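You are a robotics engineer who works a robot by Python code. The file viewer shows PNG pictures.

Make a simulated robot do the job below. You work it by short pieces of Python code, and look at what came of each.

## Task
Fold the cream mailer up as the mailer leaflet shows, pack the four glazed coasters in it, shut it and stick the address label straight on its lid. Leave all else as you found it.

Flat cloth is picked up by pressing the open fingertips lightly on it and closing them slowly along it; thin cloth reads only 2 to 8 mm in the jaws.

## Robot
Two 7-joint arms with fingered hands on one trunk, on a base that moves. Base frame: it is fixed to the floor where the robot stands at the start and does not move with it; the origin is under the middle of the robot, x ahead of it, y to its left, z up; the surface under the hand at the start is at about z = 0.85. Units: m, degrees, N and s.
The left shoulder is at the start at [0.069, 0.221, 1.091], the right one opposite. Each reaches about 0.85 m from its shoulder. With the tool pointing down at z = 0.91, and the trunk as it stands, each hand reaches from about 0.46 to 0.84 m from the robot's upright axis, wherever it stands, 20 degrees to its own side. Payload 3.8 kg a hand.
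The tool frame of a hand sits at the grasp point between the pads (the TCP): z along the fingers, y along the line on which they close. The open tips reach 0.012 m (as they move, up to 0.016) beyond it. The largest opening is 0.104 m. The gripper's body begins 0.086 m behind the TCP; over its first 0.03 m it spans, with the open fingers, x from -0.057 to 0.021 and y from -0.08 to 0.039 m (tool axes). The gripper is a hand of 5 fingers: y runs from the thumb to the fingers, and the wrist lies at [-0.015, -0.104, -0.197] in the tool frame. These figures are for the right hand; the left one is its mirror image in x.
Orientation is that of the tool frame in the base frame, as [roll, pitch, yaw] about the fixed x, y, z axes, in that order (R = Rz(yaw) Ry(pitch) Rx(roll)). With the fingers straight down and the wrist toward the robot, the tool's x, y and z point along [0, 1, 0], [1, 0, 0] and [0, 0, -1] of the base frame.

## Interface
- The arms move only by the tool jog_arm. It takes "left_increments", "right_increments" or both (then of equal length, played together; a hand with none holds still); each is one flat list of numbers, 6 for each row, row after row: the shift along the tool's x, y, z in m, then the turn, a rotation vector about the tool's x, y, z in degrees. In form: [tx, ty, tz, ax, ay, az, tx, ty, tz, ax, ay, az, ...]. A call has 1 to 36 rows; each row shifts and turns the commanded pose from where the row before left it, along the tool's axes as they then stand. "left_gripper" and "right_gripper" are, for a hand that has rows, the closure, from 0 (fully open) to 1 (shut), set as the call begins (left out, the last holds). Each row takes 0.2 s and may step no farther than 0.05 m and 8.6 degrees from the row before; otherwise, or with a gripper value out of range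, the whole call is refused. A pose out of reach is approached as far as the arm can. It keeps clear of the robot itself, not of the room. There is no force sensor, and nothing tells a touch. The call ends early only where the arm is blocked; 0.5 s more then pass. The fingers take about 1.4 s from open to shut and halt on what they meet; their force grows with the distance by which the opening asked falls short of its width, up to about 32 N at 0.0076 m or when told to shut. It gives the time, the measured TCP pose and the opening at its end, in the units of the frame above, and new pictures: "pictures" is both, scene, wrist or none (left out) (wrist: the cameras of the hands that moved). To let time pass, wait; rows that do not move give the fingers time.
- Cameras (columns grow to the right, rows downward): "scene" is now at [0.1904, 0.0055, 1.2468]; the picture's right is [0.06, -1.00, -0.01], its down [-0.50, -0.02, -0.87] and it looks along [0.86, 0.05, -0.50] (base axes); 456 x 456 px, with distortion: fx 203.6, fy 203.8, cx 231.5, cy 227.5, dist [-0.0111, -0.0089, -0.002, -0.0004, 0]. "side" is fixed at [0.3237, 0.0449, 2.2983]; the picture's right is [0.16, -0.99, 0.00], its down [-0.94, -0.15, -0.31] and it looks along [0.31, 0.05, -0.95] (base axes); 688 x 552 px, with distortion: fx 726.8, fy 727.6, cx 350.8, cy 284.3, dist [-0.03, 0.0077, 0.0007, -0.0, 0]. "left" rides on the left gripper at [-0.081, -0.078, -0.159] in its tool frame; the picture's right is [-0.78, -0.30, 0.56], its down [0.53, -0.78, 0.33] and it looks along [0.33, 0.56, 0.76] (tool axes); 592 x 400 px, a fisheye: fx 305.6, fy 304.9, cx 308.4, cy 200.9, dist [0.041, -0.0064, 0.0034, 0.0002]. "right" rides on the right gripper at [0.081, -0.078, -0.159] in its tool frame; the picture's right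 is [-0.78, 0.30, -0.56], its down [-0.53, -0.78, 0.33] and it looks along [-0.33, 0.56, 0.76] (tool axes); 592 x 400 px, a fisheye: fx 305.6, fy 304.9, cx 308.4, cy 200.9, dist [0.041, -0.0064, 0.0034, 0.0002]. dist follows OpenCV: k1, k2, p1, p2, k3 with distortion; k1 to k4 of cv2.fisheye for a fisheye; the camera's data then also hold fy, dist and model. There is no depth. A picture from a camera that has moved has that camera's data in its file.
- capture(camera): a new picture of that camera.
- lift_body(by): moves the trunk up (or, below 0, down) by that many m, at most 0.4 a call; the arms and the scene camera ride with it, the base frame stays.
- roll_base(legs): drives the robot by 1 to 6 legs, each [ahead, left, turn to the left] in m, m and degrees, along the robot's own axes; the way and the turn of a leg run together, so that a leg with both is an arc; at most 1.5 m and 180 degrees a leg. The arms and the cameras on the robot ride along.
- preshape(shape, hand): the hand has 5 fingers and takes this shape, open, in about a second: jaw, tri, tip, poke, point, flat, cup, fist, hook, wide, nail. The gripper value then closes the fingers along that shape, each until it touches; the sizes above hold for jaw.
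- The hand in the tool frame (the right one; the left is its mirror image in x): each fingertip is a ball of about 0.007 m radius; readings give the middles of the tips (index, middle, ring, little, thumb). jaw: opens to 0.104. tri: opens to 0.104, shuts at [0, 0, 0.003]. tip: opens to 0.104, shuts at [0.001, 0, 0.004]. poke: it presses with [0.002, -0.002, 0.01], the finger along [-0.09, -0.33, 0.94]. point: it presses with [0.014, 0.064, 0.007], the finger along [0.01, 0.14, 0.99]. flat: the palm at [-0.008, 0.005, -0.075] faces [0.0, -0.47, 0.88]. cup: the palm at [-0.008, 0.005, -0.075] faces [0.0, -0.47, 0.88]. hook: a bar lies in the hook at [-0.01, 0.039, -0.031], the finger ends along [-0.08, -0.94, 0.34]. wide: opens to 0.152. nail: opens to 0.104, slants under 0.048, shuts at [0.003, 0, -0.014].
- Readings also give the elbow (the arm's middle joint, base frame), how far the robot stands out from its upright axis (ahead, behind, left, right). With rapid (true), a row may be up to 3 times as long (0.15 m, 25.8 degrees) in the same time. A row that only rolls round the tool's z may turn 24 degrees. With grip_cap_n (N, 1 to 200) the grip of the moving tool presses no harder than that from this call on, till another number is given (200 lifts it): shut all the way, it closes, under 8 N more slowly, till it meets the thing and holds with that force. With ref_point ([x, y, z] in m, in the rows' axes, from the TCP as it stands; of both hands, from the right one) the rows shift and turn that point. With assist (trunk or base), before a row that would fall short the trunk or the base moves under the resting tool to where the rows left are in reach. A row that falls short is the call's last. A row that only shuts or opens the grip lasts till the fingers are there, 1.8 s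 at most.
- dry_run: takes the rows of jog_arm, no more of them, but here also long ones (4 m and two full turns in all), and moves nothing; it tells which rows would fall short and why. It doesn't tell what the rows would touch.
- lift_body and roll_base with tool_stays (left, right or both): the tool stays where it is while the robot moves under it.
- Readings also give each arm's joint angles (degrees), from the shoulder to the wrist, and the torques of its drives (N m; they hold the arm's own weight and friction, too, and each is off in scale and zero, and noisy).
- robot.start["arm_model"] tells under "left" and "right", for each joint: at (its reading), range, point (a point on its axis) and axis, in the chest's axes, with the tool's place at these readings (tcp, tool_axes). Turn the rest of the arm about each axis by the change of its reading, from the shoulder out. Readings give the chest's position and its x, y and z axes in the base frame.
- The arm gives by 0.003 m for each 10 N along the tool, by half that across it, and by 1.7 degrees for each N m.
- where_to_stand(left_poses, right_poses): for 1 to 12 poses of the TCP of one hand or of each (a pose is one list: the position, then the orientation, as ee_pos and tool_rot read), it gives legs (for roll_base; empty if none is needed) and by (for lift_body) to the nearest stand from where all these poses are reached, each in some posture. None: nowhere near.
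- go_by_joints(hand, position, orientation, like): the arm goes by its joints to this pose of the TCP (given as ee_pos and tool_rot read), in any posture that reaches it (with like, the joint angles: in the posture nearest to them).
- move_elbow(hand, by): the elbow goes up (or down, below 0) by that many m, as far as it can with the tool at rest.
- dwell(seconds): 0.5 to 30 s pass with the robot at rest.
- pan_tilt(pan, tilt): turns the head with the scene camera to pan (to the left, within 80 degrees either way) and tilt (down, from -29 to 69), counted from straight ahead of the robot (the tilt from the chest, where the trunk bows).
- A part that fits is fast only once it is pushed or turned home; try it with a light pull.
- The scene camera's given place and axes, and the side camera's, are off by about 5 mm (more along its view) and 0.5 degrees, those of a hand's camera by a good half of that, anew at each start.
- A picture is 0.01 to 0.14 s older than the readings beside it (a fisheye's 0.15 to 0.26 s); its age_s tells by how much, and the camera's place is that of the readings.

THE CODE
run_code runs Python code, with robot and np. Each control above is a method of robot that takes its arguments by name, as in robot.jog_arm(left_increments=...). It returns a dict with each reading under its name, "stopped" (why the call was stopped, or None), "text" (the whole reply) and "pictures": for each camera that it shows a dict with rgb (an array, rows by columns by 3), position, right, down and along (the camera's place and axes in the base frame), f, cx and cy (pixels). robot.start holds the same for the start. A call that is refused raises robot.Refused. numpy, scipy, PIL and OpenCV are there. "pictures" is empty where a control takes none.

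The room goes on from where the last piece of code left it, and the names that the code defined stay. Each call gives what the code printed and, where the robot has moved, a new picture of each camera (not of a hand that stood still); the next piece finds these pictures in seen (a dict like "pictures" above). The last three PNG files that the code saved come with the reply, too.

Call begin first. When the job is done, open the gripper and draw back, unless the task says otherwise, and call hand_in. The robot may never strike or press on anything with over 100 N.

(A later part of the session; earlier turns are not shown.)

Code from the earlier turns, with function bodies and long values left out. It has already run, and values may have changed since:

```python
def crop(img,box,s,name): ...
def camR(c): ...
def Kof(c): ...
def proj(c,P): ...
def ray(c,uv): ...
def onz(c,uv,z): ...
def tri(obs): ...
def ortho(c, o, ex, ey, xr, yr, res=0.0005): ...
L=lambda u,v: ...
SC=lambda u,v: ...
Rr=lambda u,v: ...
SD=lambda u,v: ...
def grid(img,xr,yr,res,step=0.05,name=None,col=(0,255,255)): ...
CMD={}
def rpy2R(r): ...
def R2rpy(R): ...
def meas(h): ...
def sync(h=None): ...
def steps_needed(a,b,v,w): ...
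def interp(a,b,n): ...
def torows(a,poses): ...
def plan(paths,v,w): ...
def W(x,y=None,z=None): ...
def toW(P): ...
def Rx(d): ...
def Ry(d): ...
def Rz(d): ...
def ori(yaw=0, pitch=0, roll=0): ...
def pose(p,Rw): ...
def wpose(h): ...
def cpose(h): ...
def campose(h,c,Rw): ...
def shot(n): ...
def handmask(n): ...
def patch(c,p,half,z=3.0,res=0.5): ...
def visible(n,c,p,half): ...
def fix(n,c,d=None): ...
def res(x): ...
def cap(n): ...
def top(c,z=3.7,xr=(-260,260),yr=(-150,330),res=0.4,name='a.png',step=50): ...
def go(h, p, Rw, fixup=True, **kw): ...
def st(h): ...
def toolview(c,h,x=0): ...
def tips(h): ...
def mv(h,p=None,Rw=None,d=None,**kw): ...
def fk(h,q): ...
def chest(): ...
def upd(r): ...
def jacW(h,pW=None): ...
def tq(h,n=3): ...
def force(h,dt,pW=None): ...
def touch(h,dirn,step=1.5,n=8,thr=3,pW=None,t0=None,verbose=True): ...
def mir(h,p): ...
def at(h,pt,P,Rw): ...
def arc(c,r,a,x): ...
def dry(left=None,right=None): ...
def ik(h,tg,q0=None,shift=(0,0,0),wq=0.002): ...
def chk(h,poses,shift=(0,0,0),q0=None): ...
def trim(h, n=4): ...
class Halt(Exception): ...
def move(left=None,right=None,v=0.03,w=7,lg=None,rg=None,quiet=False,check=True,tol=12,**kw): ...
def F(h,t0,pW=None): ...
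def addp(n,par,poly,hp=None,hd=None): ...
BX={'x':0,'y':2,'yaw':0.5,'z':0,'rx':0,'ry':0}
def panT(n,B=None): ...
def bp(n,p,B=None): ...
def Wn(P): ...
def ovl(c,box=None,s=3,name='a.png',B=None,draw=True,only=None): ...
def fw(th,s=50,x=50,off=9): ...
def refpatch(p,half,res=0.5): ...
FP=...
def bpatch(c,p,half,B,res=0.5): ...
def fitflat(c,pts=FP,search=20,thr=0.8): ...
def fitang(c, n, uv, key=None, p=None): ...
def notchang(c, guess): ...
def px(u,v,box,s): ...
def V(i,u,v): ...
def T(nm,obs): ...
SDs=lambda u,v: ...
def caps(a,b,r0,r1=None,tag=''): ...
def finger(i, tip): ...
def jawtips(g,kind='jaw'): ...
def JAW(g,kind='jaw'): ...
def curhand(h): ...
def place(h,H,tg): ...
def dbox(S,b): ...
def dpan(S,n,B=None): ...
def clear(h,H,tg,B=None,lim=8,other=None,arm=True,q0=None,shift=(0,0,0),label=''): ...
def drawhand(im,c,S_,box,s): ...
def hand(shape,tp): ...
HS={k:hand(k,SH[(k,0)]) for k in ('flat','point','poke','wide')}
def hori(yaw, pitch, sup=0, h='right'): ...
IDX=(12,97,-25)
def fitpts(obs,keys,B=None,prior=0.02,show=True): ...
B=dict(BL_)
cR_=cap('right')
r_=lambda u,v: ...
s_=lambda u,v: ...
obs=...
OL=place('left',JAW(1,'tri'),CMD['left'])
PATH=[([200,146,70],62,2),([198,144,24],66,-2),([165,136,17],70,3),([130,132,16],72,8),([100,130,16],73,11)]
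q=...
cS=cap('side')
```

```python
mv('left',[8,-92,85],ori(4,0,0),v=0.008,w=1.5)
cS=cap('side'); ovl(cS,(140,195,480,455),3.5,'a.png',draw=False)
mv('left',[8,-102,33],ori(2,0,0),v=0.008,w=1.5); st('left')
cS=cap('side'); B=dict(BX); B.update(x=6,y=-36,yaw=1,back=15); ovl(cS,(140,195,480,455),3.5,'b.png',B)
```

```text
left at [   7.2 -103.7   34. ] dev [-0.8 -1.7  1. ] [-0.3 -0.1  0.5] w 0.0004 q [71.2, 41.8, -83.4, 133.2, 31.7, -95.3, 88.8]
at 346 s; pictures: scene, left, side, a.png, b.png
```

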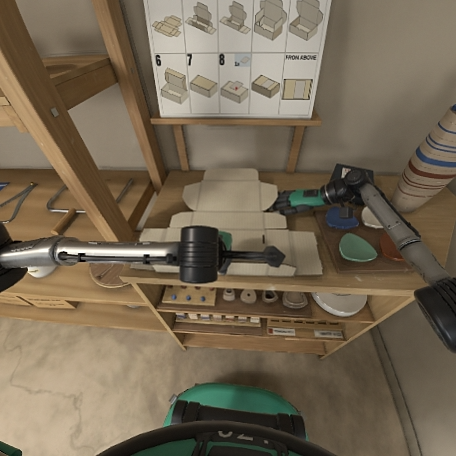

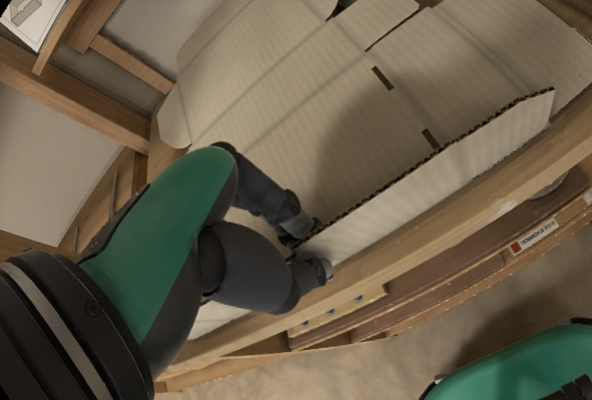

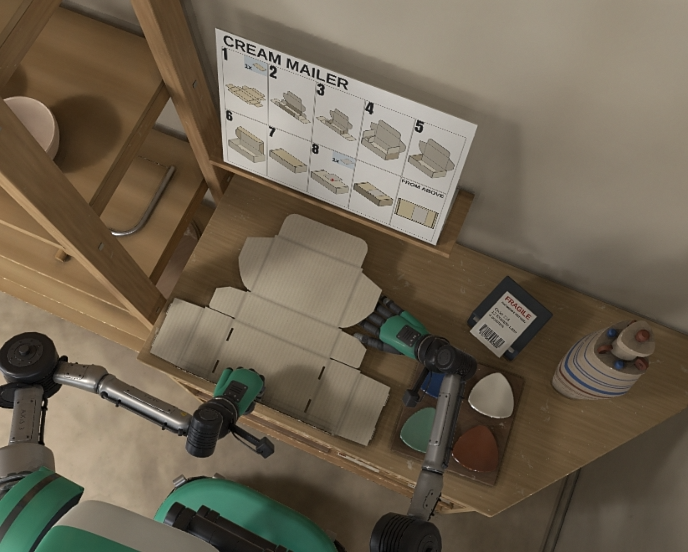

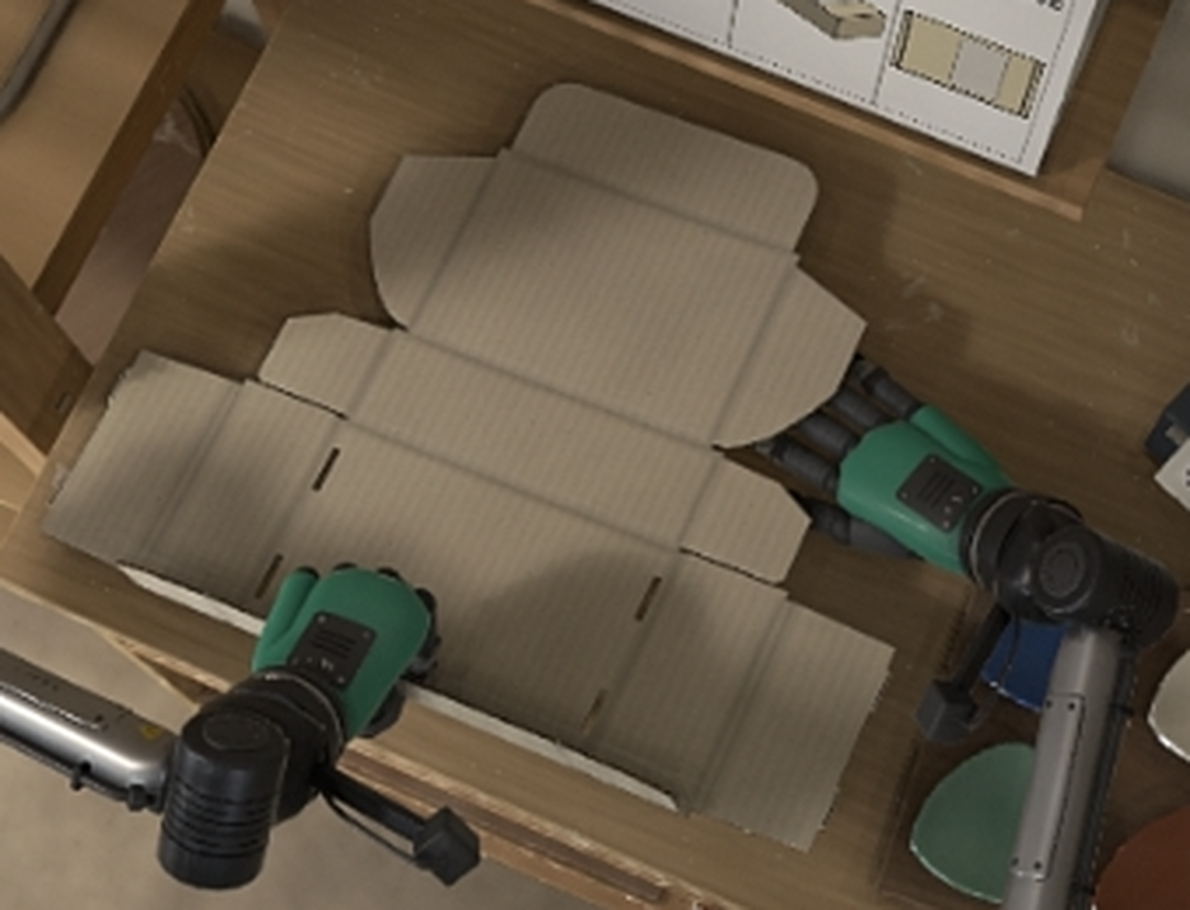

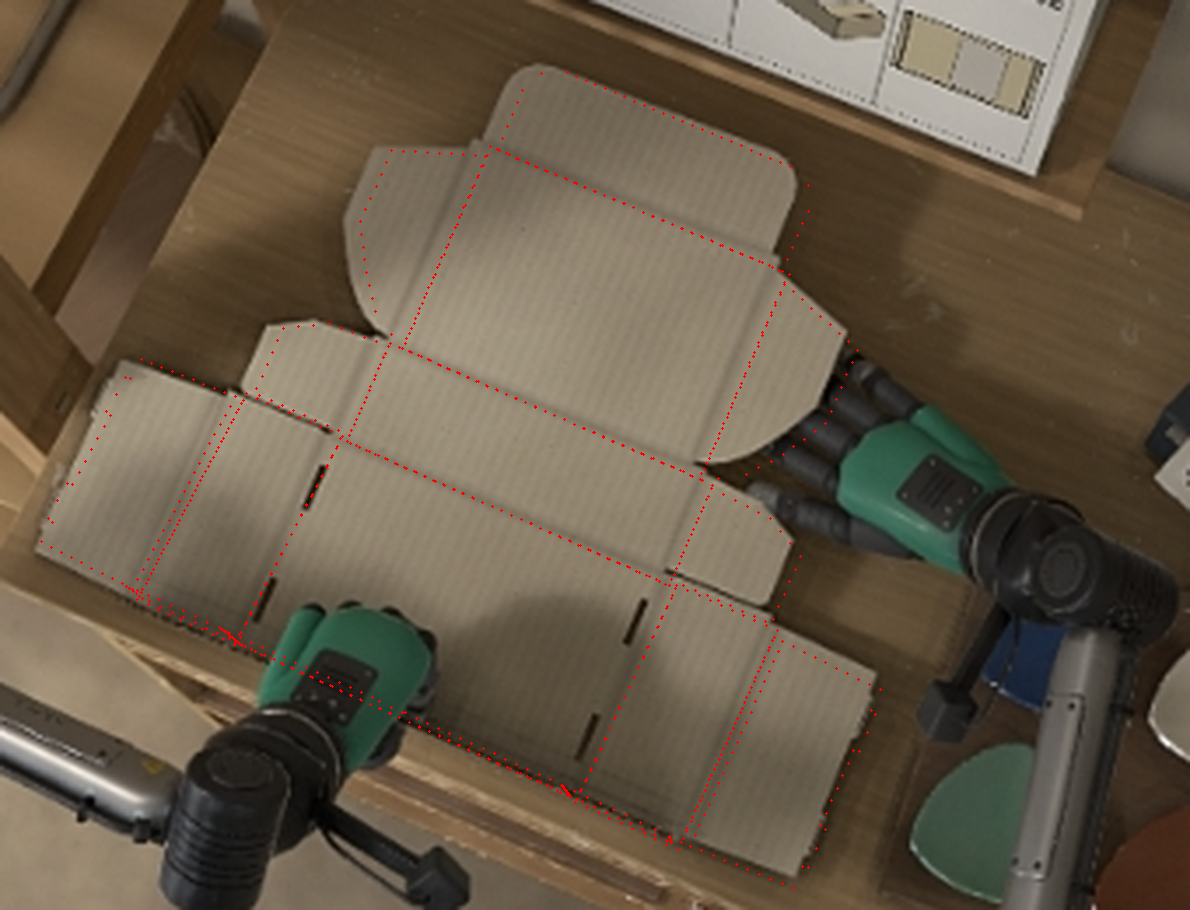

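```python
mv('left',d=[0,0,-3],v=0.003)
move(left=CMD['left'],lg=0.4,quiet=True); upd(robot.dwell(seconds=0.5))
mv('left',d=[0,0,60],v=0.015)
upd(robot.preshape(shape='jaw',hand='left'))
mv('left',[0,-100,70],ori(2,3,0),lg=0.38); upd(robot.dwell(seconds=0.5))
cS=cap('side'); cL=cap('left')
ovl(cS,(140,195,480,455),3.5,'b.png',B); ovl(cL,(150,0,592,400),2.5,'a.png',B)
```

```text
at 353 s; pictures: scene, left, side, b.png, a.png
```

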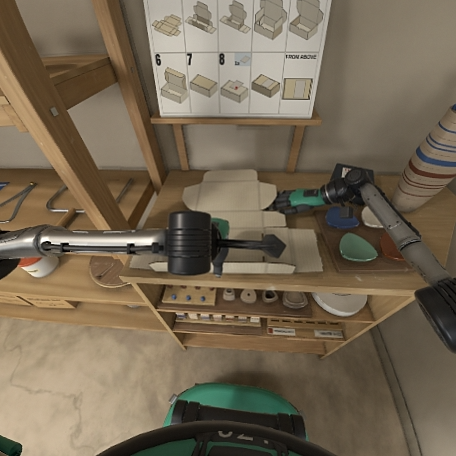

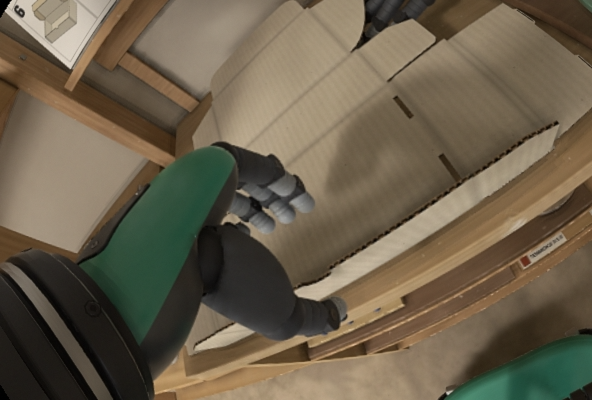

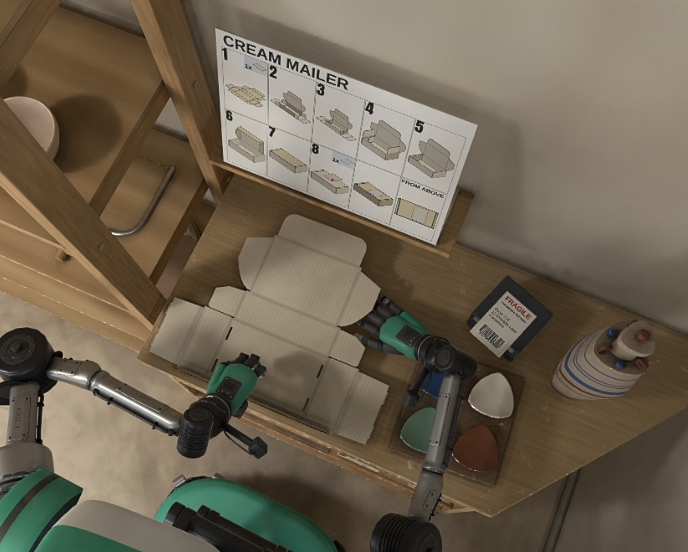

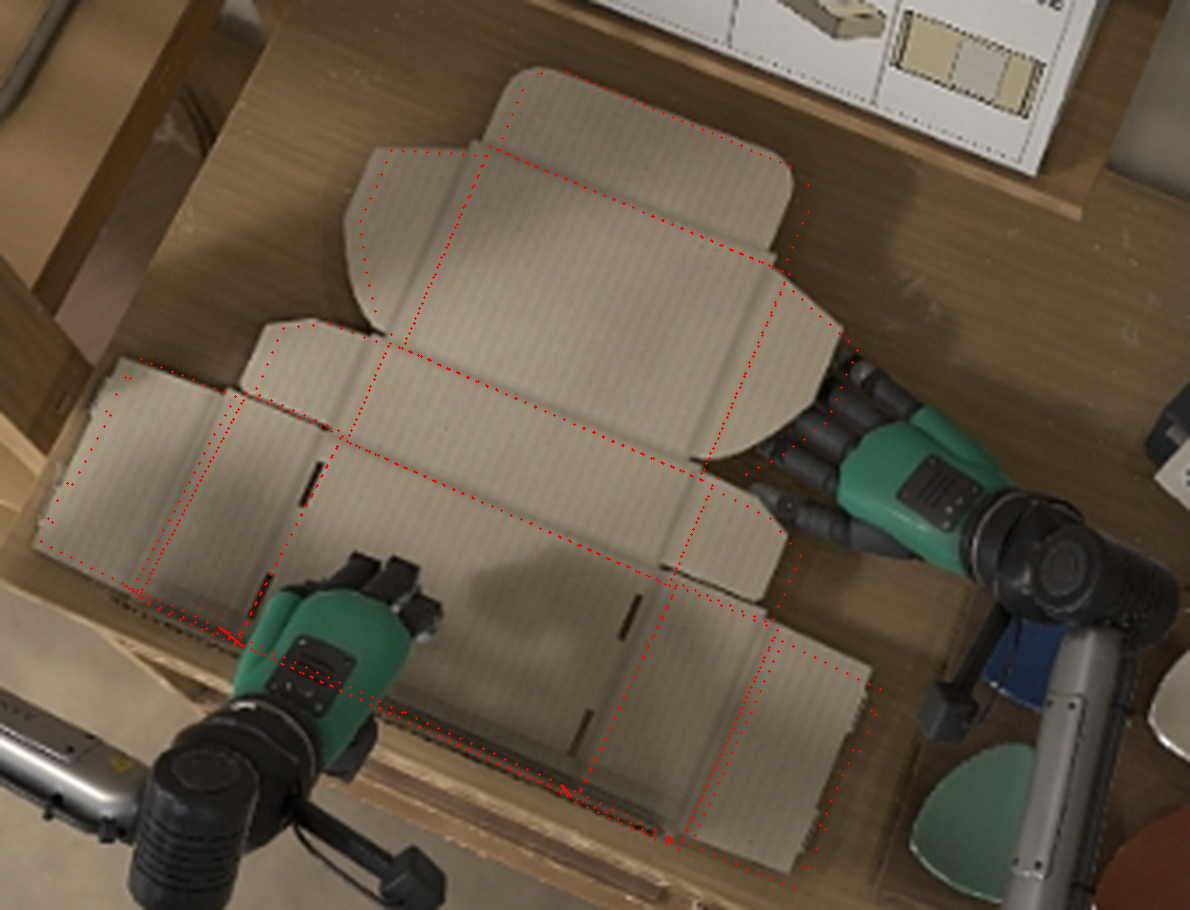

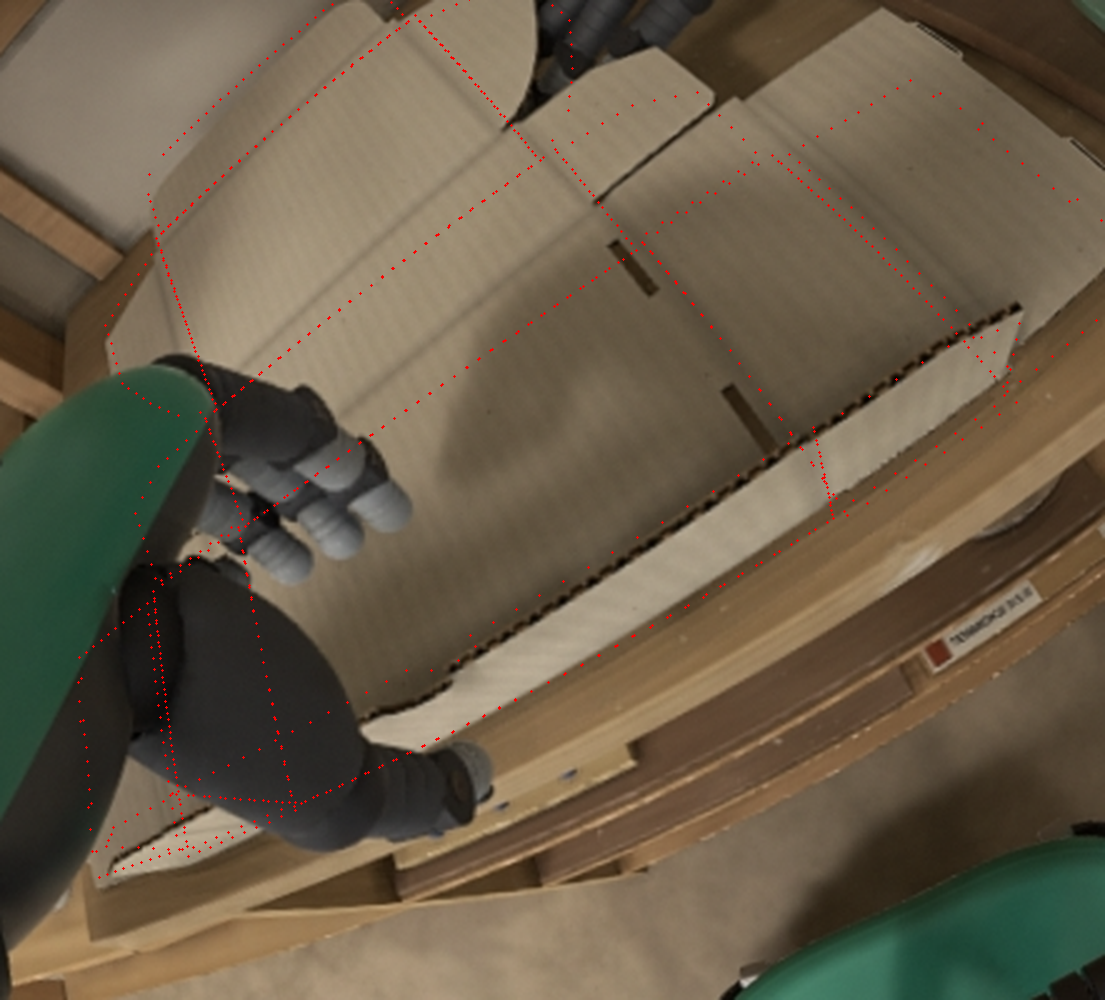

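```python
mv('left',[8,-99,45],v=0.012); t0l=tq('left',2)
mv('left',d=[0,0,-22],v=0.006); print(F('left',t0l,[0,-60,4]))
touch('left',[0,0,-1],thr=13,n=14,t0=t0l,pW=[0,-60,4]); print(np.round(tips('left'),1))
cS=cap('side'); cL=cap('left'); BX.update(x=3,y=-36,yaw=1.5)
fitflat(cS,pts=[FP[i] for i in (0,1,2,3,8,9,10,11,12,13)])
BX['back']=16
ovl(cS,(140,195,480,455),3.5,'b.png'); ovl(cL,(150,0,592,400),2.5,'a.png')
```

```text
[-0.2  0.  -0.3]
[  8.  -99.   21.5] [  6.5 -98.5  22.1] F [-0.1  0.2 -0.3]
[  8. -99.  20.] [  7.5 -99.9  21.1] F [-0.1  0.6  0.6]
[  8.  -99.   18.5] [  8.  -99.   20.4] F [-0.1  1.   1. ]
[  8. -99.  17.] [  7.2 -99.1  20.1] F [-0.2  0.5  2.4]
[  8.  -99.   15.5] [  8.6 -98.9  19. ] F [1.1 0.8 4.1]
[  8. -99.  14.] [  7.7 -98.7  17.1] F [0.5 0.5 5.4]
[  8.  -99.   12.5] [  8.7 -98.3  16.8] F [-0.2  1.2  5.9]
[  8. -99.  11.] [  7.8 -98.3  15.3] F [-0.7  0.9  6.3]
[  8.  -99.    9.5] [  7.7 -98.6  15.1] F [-0.2  0.7  8.4]
[  8. -99.   8.] [  8.6 -98.5  13.8] F [-0.   1.   8.3]
[  8.  -99.    6.5] [  7.5 -98.4  13.6] F [-0.3  0.8  8.8]
[  8. -99.   5.] [  7.3 -98.2  11.8] F [-0.   1.1  9.7]
[  8.  -99.    3.5] [  7.8 -99.6  12.1] F [ 0.1  1.1 10.7]
[  8. -99.   2.] [  7.9 -99.3  12.1] F [-0.1  1.3 11.9]
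[[  12.9  -59.7   11.4]
 [  -4.5  -60.1   10.8]
 [ -20.8  -60.6   14.7]
 [ -37.3  -60.4   27.4]
 [   9.6 -139.2    5.4]]
n 7 [ -0.18 -35.22   2.93] res 0.26
at 367 s; pictures: scene, left, side, b.png, a.png
```

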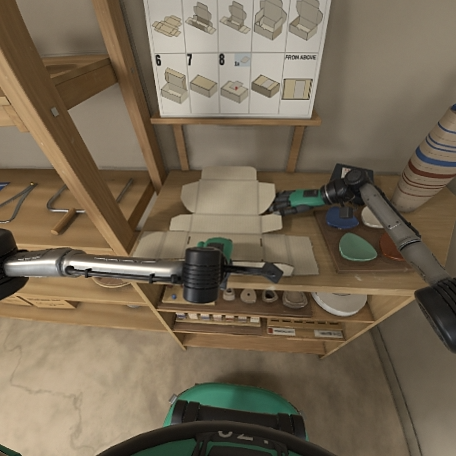

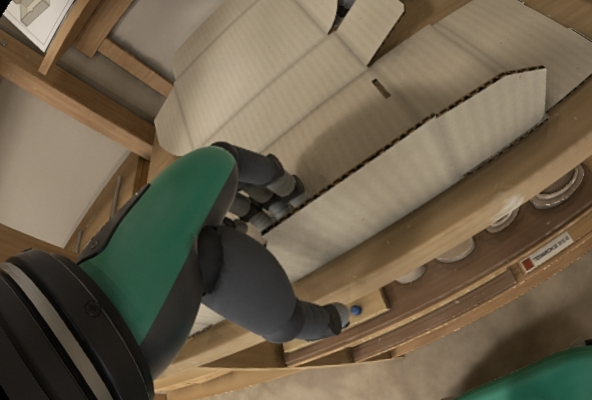

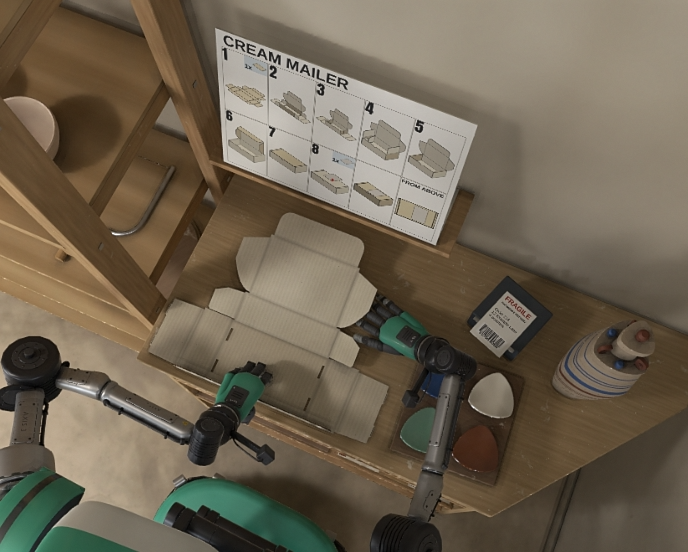

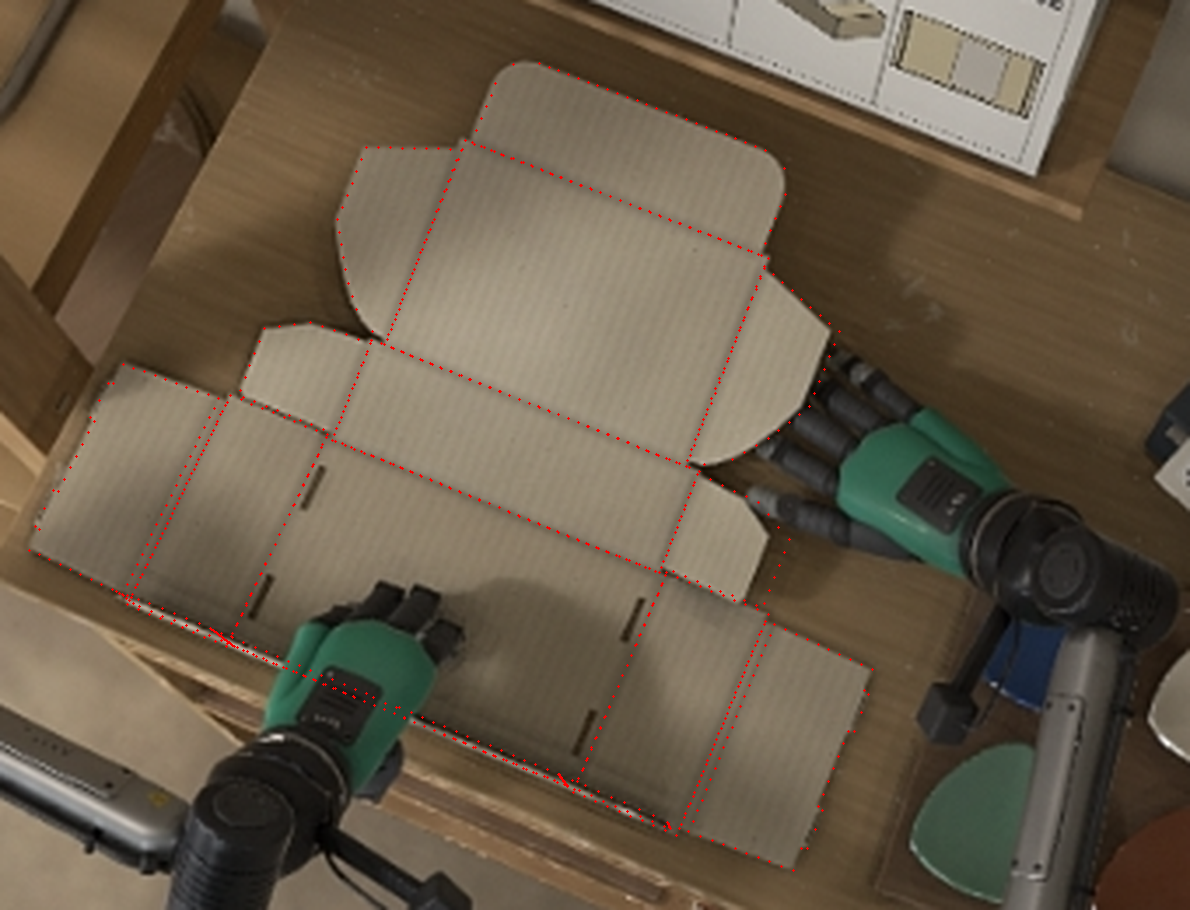

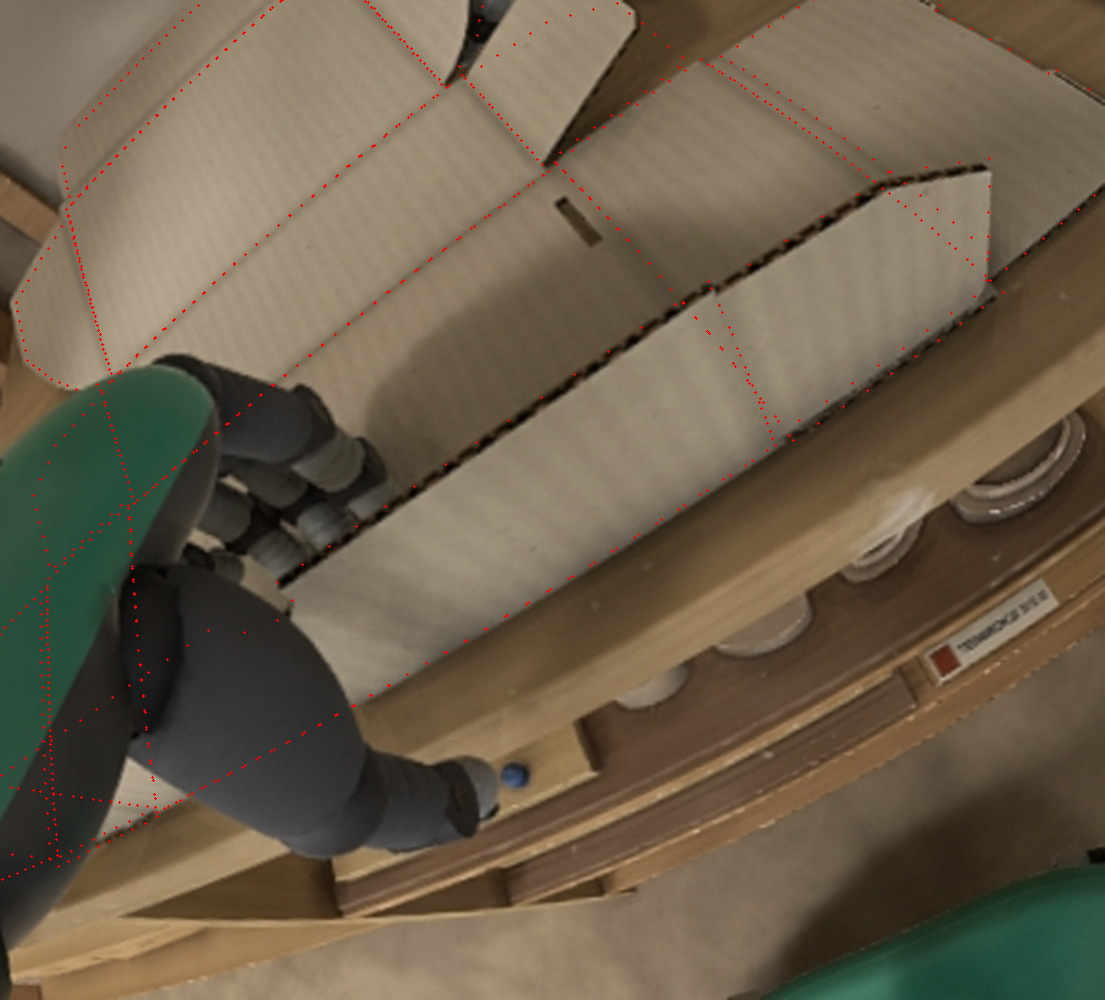

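```python
BX['front']=88
def bw(th,x,r=102,off=9):
    B=dict(BX); B['back']=th; return bp('back',[x,66.3+r,-off],B),B
OL=place('left',curhand('left'),meas('left')); q=None; P1=[]
for th,x,yw,pt,sup in [(20,108,76,16,0),(30,100,77,23,0),(42,86,80,27,0),(55,80,85,28,0),(70,80,92,27,5),(90,80,98,24,18),(110,80,100,22,35),(125,80,100,20,45)]:
    P,B=bw(th,x); tg=at('right',IDX,P,hori(yw,pt,sup)); P1.append(tg)
    q=clear('right',HS['flat'],tg,B,q0=q,other=OL,label=th)
move(right=P1[:5],v=0.008,w=3)
cS=cap('side'); cL=cap('left'); BX['back']=70
fitflat(cS,pts=[FP[i] for i in (0,1,2,3,8,9,10,11,12,13)])
ovl(cS,(140,195,480,455),3.5,'b.png'); ovl(cL,(100,0,592,400),2.5,'a.png')
```

```text
20 r [186, 126, -21] q[58, 20, -33, 49, 88, -73, -75] COAST/wrist 10; lid/i 6; earBR/t 7; wingR/i -10
30 r [172, 123, -15] q[56, 20, -29, 49, 92, -73, -79] COAST/wrist 4; lid/i 1; wingR/i -10
42 r [154, 116, -2] q[55, 18, -28, 49, 95, -75, -81] COAST/wrist 10; lid/i -3; wingR/i -10
55 r [148, 106, 14] q[57, 18, -28, 48, 96, -80, -83] COAST/wrist 23; lid/i -3; wingR/i -10
70 r [149, 87, 29] q[62, 16, -30, 43, 97, -89, -82] lid/i -1; wingR/i -3
90 r [155, 46, 42] q[64, 17, -33, 44, 98, -99, -71] lid/i 0; wingR/t -2
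110 r [162, -6, 48] q[59, 19, -34, 51, 102, -105, -54] lid/i 1; wingR/t -8
125 r [166, -41, 46] q[54, 22, -34, 59, 104, -106, -42] back/r 7; lid/i 0; wingR/t 3
right at [150.9  87.5  31.9] dev [1.9 0.5 3.2] [0.2 0.  0. ] w 0.0002 q [62.0, 16.3, -29.3, 43.3, 96.9, -89.1, -81.8]
n 6 [ -1.53 -33.7    4.05] res 0.09
at 371 s; pictures: scene, right, side, b.png, a.png
```

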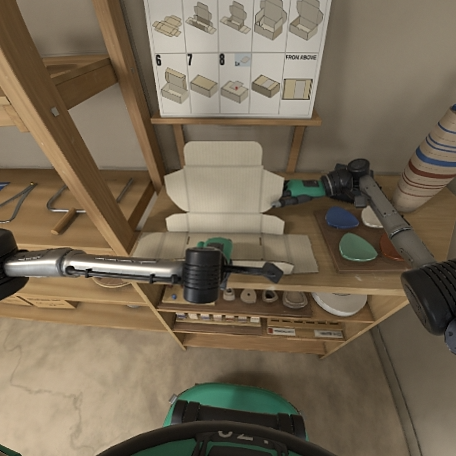

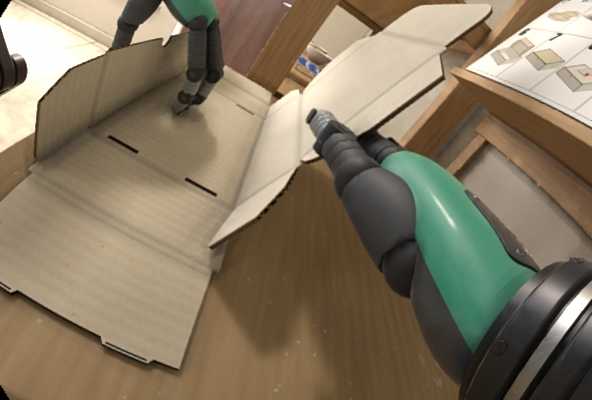

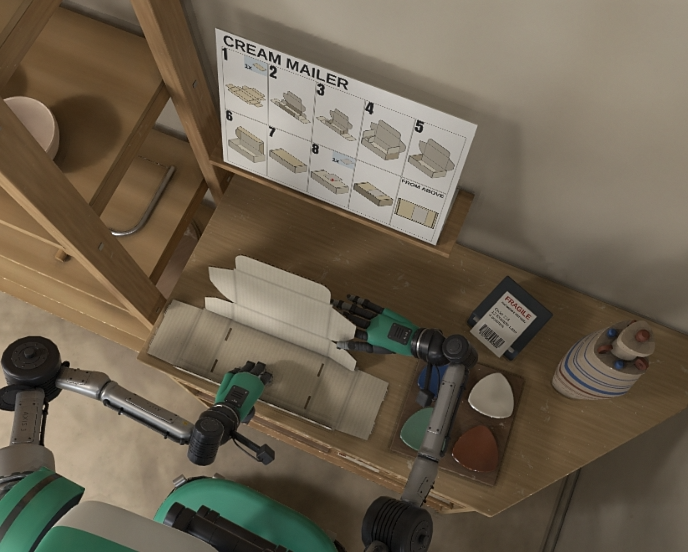

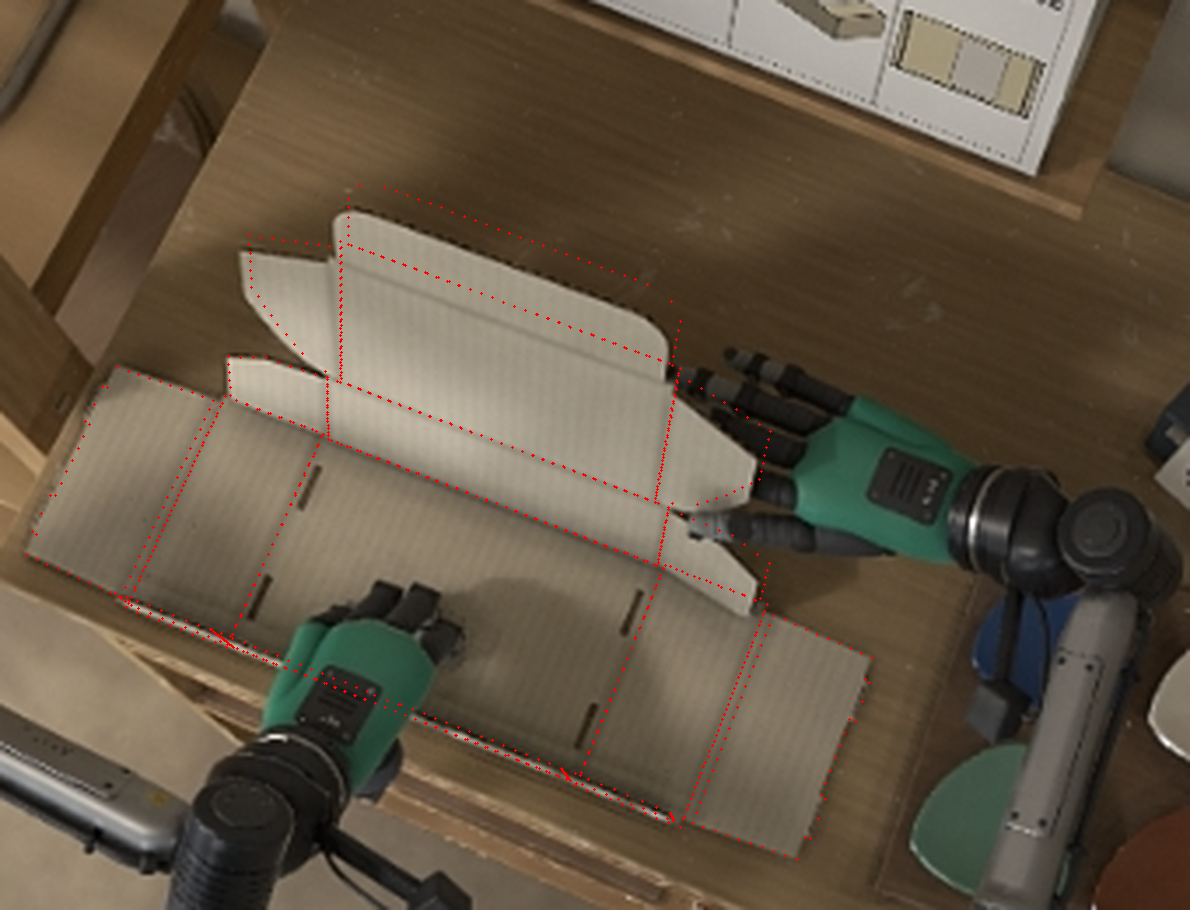

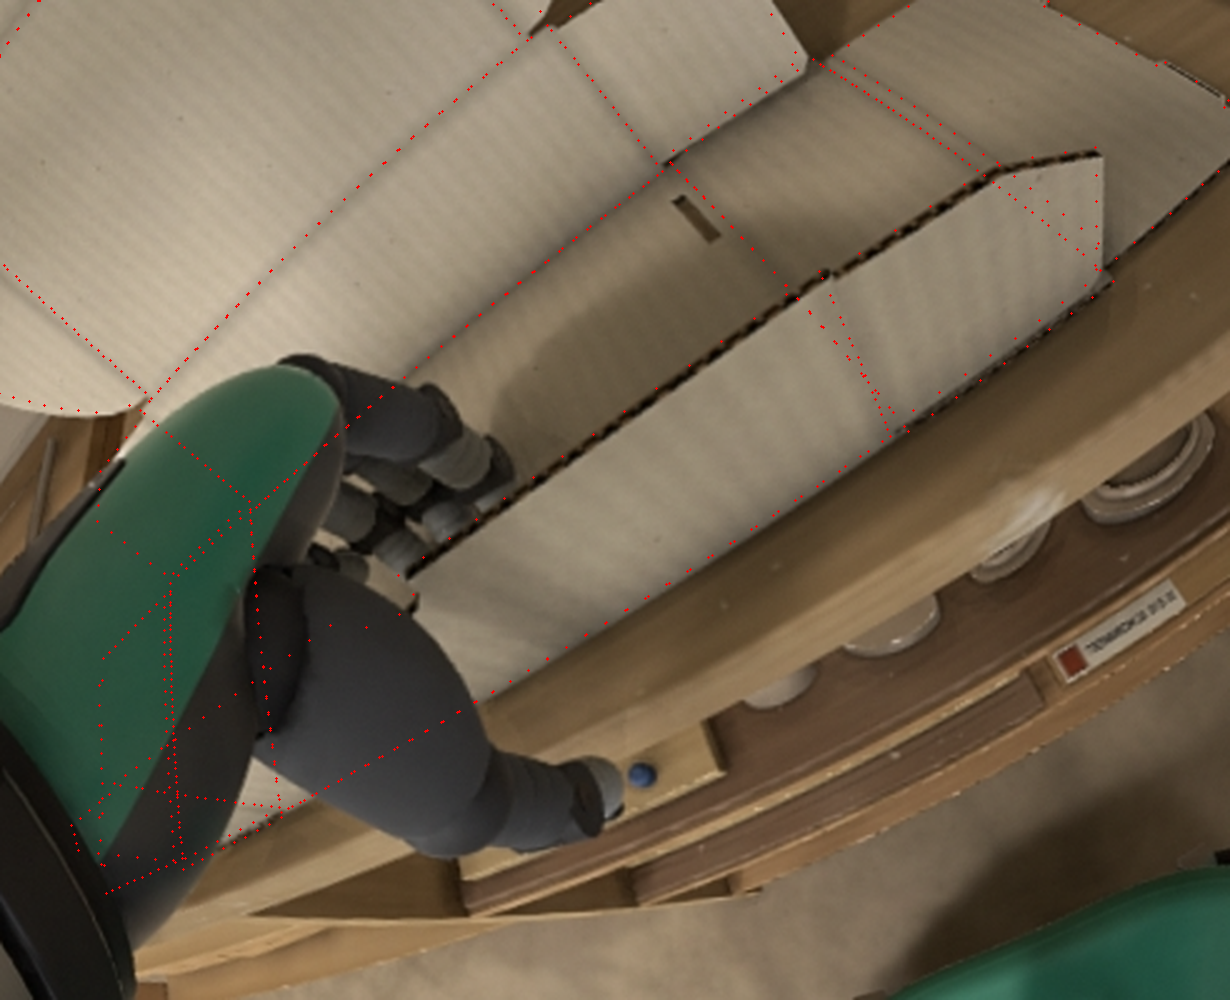

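```python
BX['lid']=4; BX['earBR']=15; BX['wingR']=5
def bw(th,x,r=100,off=9,lid=7):
    B=dict(BX); B['back']=th; B['lid']=lid; return bp('lid',[x,66.3+r,-off],B),B
q=None; P2=[]
for th,x,yw,pt,sup in [(80,82,94,27,3),(92,82,96,26,0),(105,82,97,25,0),(115,82,97,24,0),(123,82,97,24,0)]:
    P,B=bw(th,x); tg=at('right',IDX,P,hori(yw,pt,sup)); P2.append(tg)
    q=clear('right',HS['flat'],tg,B,q0=q,other=OL,label=th)
    print('   holder',{n:round(dpan(OL[0],n,B).min()) for n in ('lid','tuck','wingL','wingR')})
```

```text
80 r [148, 74, 35] q[58, 18, -29, 51, 97, -89, -81] lid/i 0; wingR/i 0
   holder {'lid': 82, 'tuck': 153, 'wingL': 113, 'wingR': 119}
92 r [150, 59, 39] q[55, 21, -29, 59, 97, -89, -80] lid/i 1; wingR/t 1
   holder {'lid': 69, 'tuck': 123, 'wingL': 102, 'wingR': 109}
105 r [152, 38, 38] q[51, 24, -28, 67, 98, -89, -78] lid/i 1; wingR/t -4
   holder {'lid': 53, 'tuck': 88, 'wingL': 89, 'wingR': 98}
115 r [155, 21, 34] q[48, 26, -28, 73, 98, -88, -75] lid/i 1; wingR/t -7
   holder {'lid': 39, 'tuck': 62, 'wingL': 71, 'wingR': 88}
123 r [156, 9, 28] q[45, 27, -27, 76, 98, -87, -75] lid/i 1; wingR/t -9
   holder {'lid': 24, 'tuck': 40, 'wingL': 59, 'wingR': 77}
at 371 s; pictures: none, as the robot has not moved
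```

```python
for r,x,sup,yw in [(88,88,0,95),(88,88,-15,92),(95,90,-20,90),(100,90,-25,90),(88,90,-10,85)]:
    print('---',r,x,sup,yw); q=None
    for th in (85,105,123):
        P,B=bw(th,x,r); tg=at('right',IDX,P,hori(yw,24,sup*(th-70)/53))
        q=clear('right',HS['flat'],tg,B,q0=q,other=OL,label=th)
```

```text
--- 88 88 0 95
85 r [158, 71, 29] q[57, 20, -30, 55, 96, -89, -82] lid/i 0; wingR/i 1
105 r [160, 40, 28] q[50, 25, -28, 67, 97, -87, -77] lid/i 0; wingR/i 1
123 r [162, 14, 18] q[44, 28, -27, 76, 97, -86, -76] lid/i 1; wingR/t -3
--- 88 88 -15 92
85 r [158, 72, 30] q[53, 23, -28, 63, 95, -84, -81] lid/i 0; wingR/i 0
105 r [160, 48, 31] q[45, 27, -26, 76, 95, -81, -81] lid/i 0; wingR/i 1
123 r [162, 27, 24] q[38, 30, -24, 85, 95, -77, -84] lid/i 0; wingR/i 1
--- 95 90 -20 90
85 r [161, 71, 37] q[51, 24, -27, 67, 94, -82, -79] lid/i -0; wingR/i -0
105 r [163, 46, 39] q[42, 29, -24, 81, 94, -78, -81] lid/i 0; wingR/i 0
123 r [165, 25, 32] q[35, 32, -22, 91, 93, -74, -85] lid/i 0; wingR/i 1
--- 100 90 -25 90
85 r [161, 72, 43] q[51, 24, -27, 68, 94, -82, -79] lid/i -0; wingR/i -0
105 r [163, 48, 45] q[41, 29, -23, 83, 94, -77, -82] lid/i 0; wingR/i 0
123 r [165, 27, 39] q[33, 32, -20, 93, 93, -72, -88] lid/i 0; wingR/i 0
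--- 88 90 -10 85
85 r [162, 61, 29] q[46, 26, -26, 73, 93, -78, -73] lid/i -1; wingR/i -4
105 r [165, 34, 30] q[39, 30, -24, 84, 93, -76, -72] lid/i -0; wingR/i -1
123 r [167, 12, 22] q[33, 33, -22, 92, 93, -73, -73] lid/i 0; wingR/i 0
at 371 s; pictures: none, as the robot has not moved
```

```python
def bwp(th,r=93,x=86,lid=7):
    P,B=bw(th,x,r,lid=lid); return at('right',IDX,P,hori(92,24,-22*min(1,max(0,(th-70)/50))))
move(right=[bwp(th) for th in (80,90,100,110,118)],v=0.008,w=3)
cS=cap('side'); cN=cap('scene'); cR_=cap('right')
fitflat(cS,pts=[FP[i] for i in (0,1,2,3,8,9,10,11,12,13)])
BX['back']=118; BX['lid']=7
ovl(cS,(140,195,480,455),3.5,'a.png'); ovl(cR_,(0,0,592,400),2,'b.png')
```

```text
right at [159.8  38.   38.5] dev [0.9 0.6 3.6] [0.  0.5 0. ] w 0.0961 q [39.3, 31.8, -25.1, 86.5, 96.4, -73.5, -87.5]
n 3 [ -0.23 -36.2    2.87] res 0.23
at 374 s; pictures: scene, right, side, a.png, b.png
```

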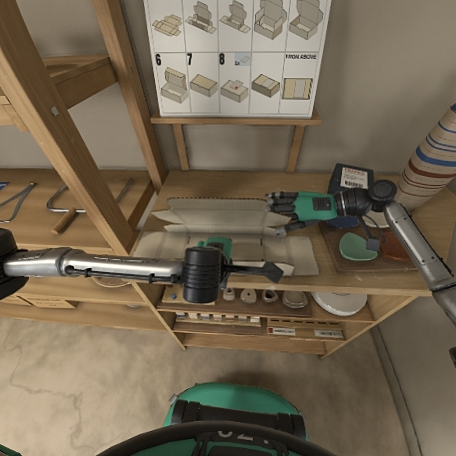

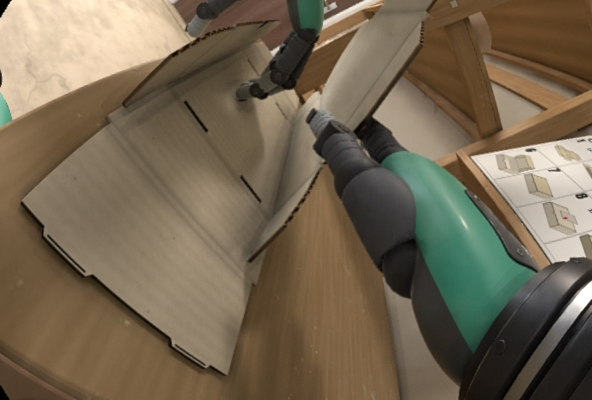

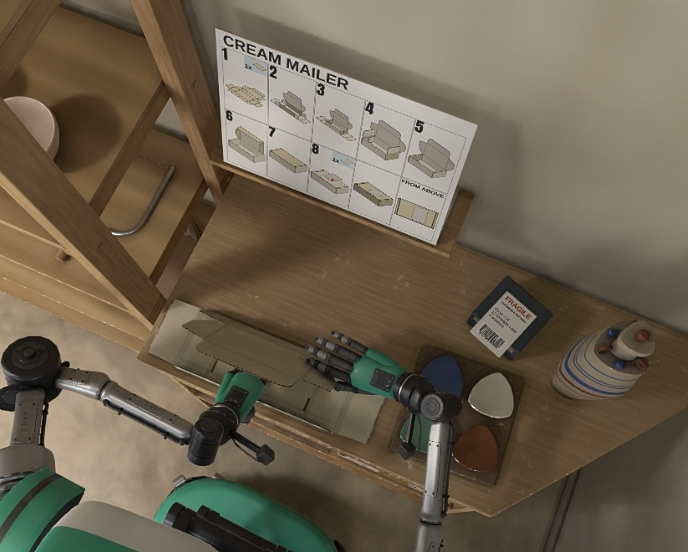

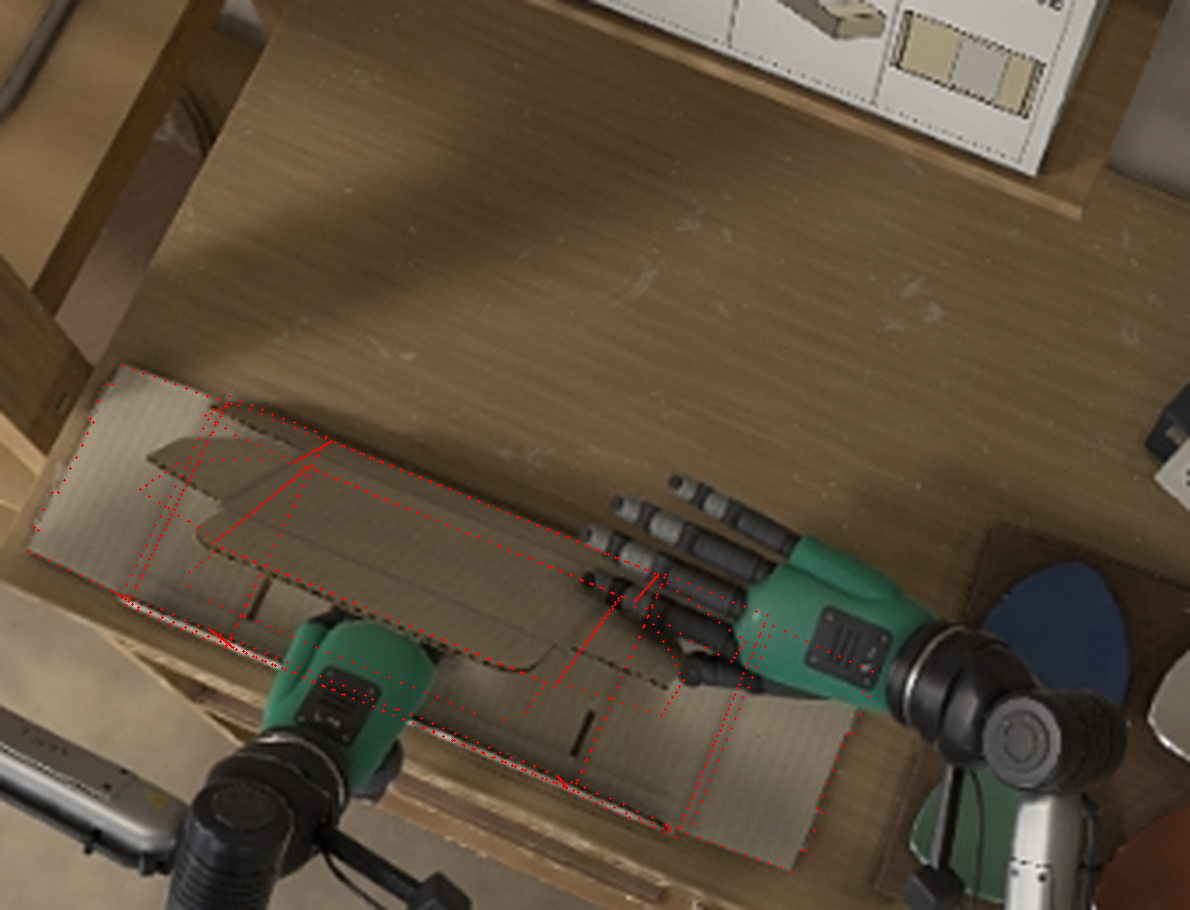

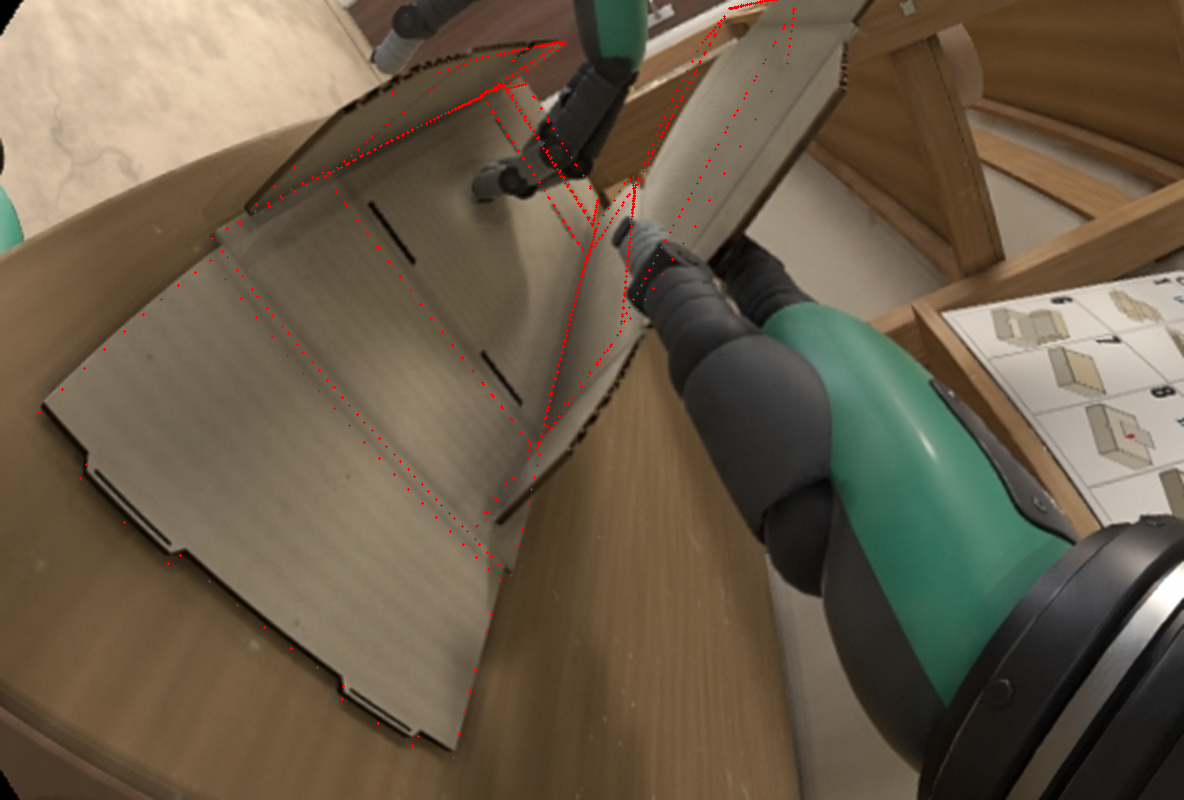

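```python
s_=lambda u,v:px(u,v,(140,195),3.5); r_=lambda u,v:px(u,v,(0,0),2)
fitpts([(cS,'wingL',(-150.5,234),s_(148,460)),(cS,'lid',(-96.5,259),s_(220,508)),(cS,'lid',(94,259),s_(556,648)),(cS,'earBL',(-167.5,112),s_(211,408)),(cR_,'lid',(95,257),r_(849,38))],['back','lid'])
move(right=[bwp(th) for th in (123,127)],v=0.006,w=3)
cS1=cap('side'); cR1=cap('right')
move(right=[bwp(th) for th in (118,108,98,88,76)],v=0.006,w=3); robot.dwell(seconds=0.5)
cS=cap('side'); cR_=cap('right')
fitflat(cS,pts=[FP[i] for i in (0,1,2,3,8,9,10,11,12,13)])
B=dict(BX); B.update(back=119,lid=9); ovl(cS1,(140,195,480,455),3.5,'c.png',B)
BX['back']=88; BX['lid']=0
ovl(cS,(140,195,480,455),3.5,'a.png'); ovl(cR_,(0,0,592,400),2,'b.png')
```

```text
{'back': 111.8, 'lid': 7.3} res [0.9 2.  3.5 1.4 0.7]
right at [160.9  21.7  31.6] dev [-0.5  0.4  3.3] [0.  0.4 0.2] w 0.0001 q [35.4, 33.5, -24.0, 90.6, 96.7, -72.4, -88.2]
right at [158.8  81.4  31.6] dev [0.  1.5 0.5] [0.5 0.1 0.5] w 0.0001 q [56.9, 21.7, -30.6, 56.7, 96.8, -85.0, -82.7]
n 6 [ -0.22 -36.38   2.86] res 0.12
at 379 s; pictures: scene, right, side, c.png, a.png, b.png
```

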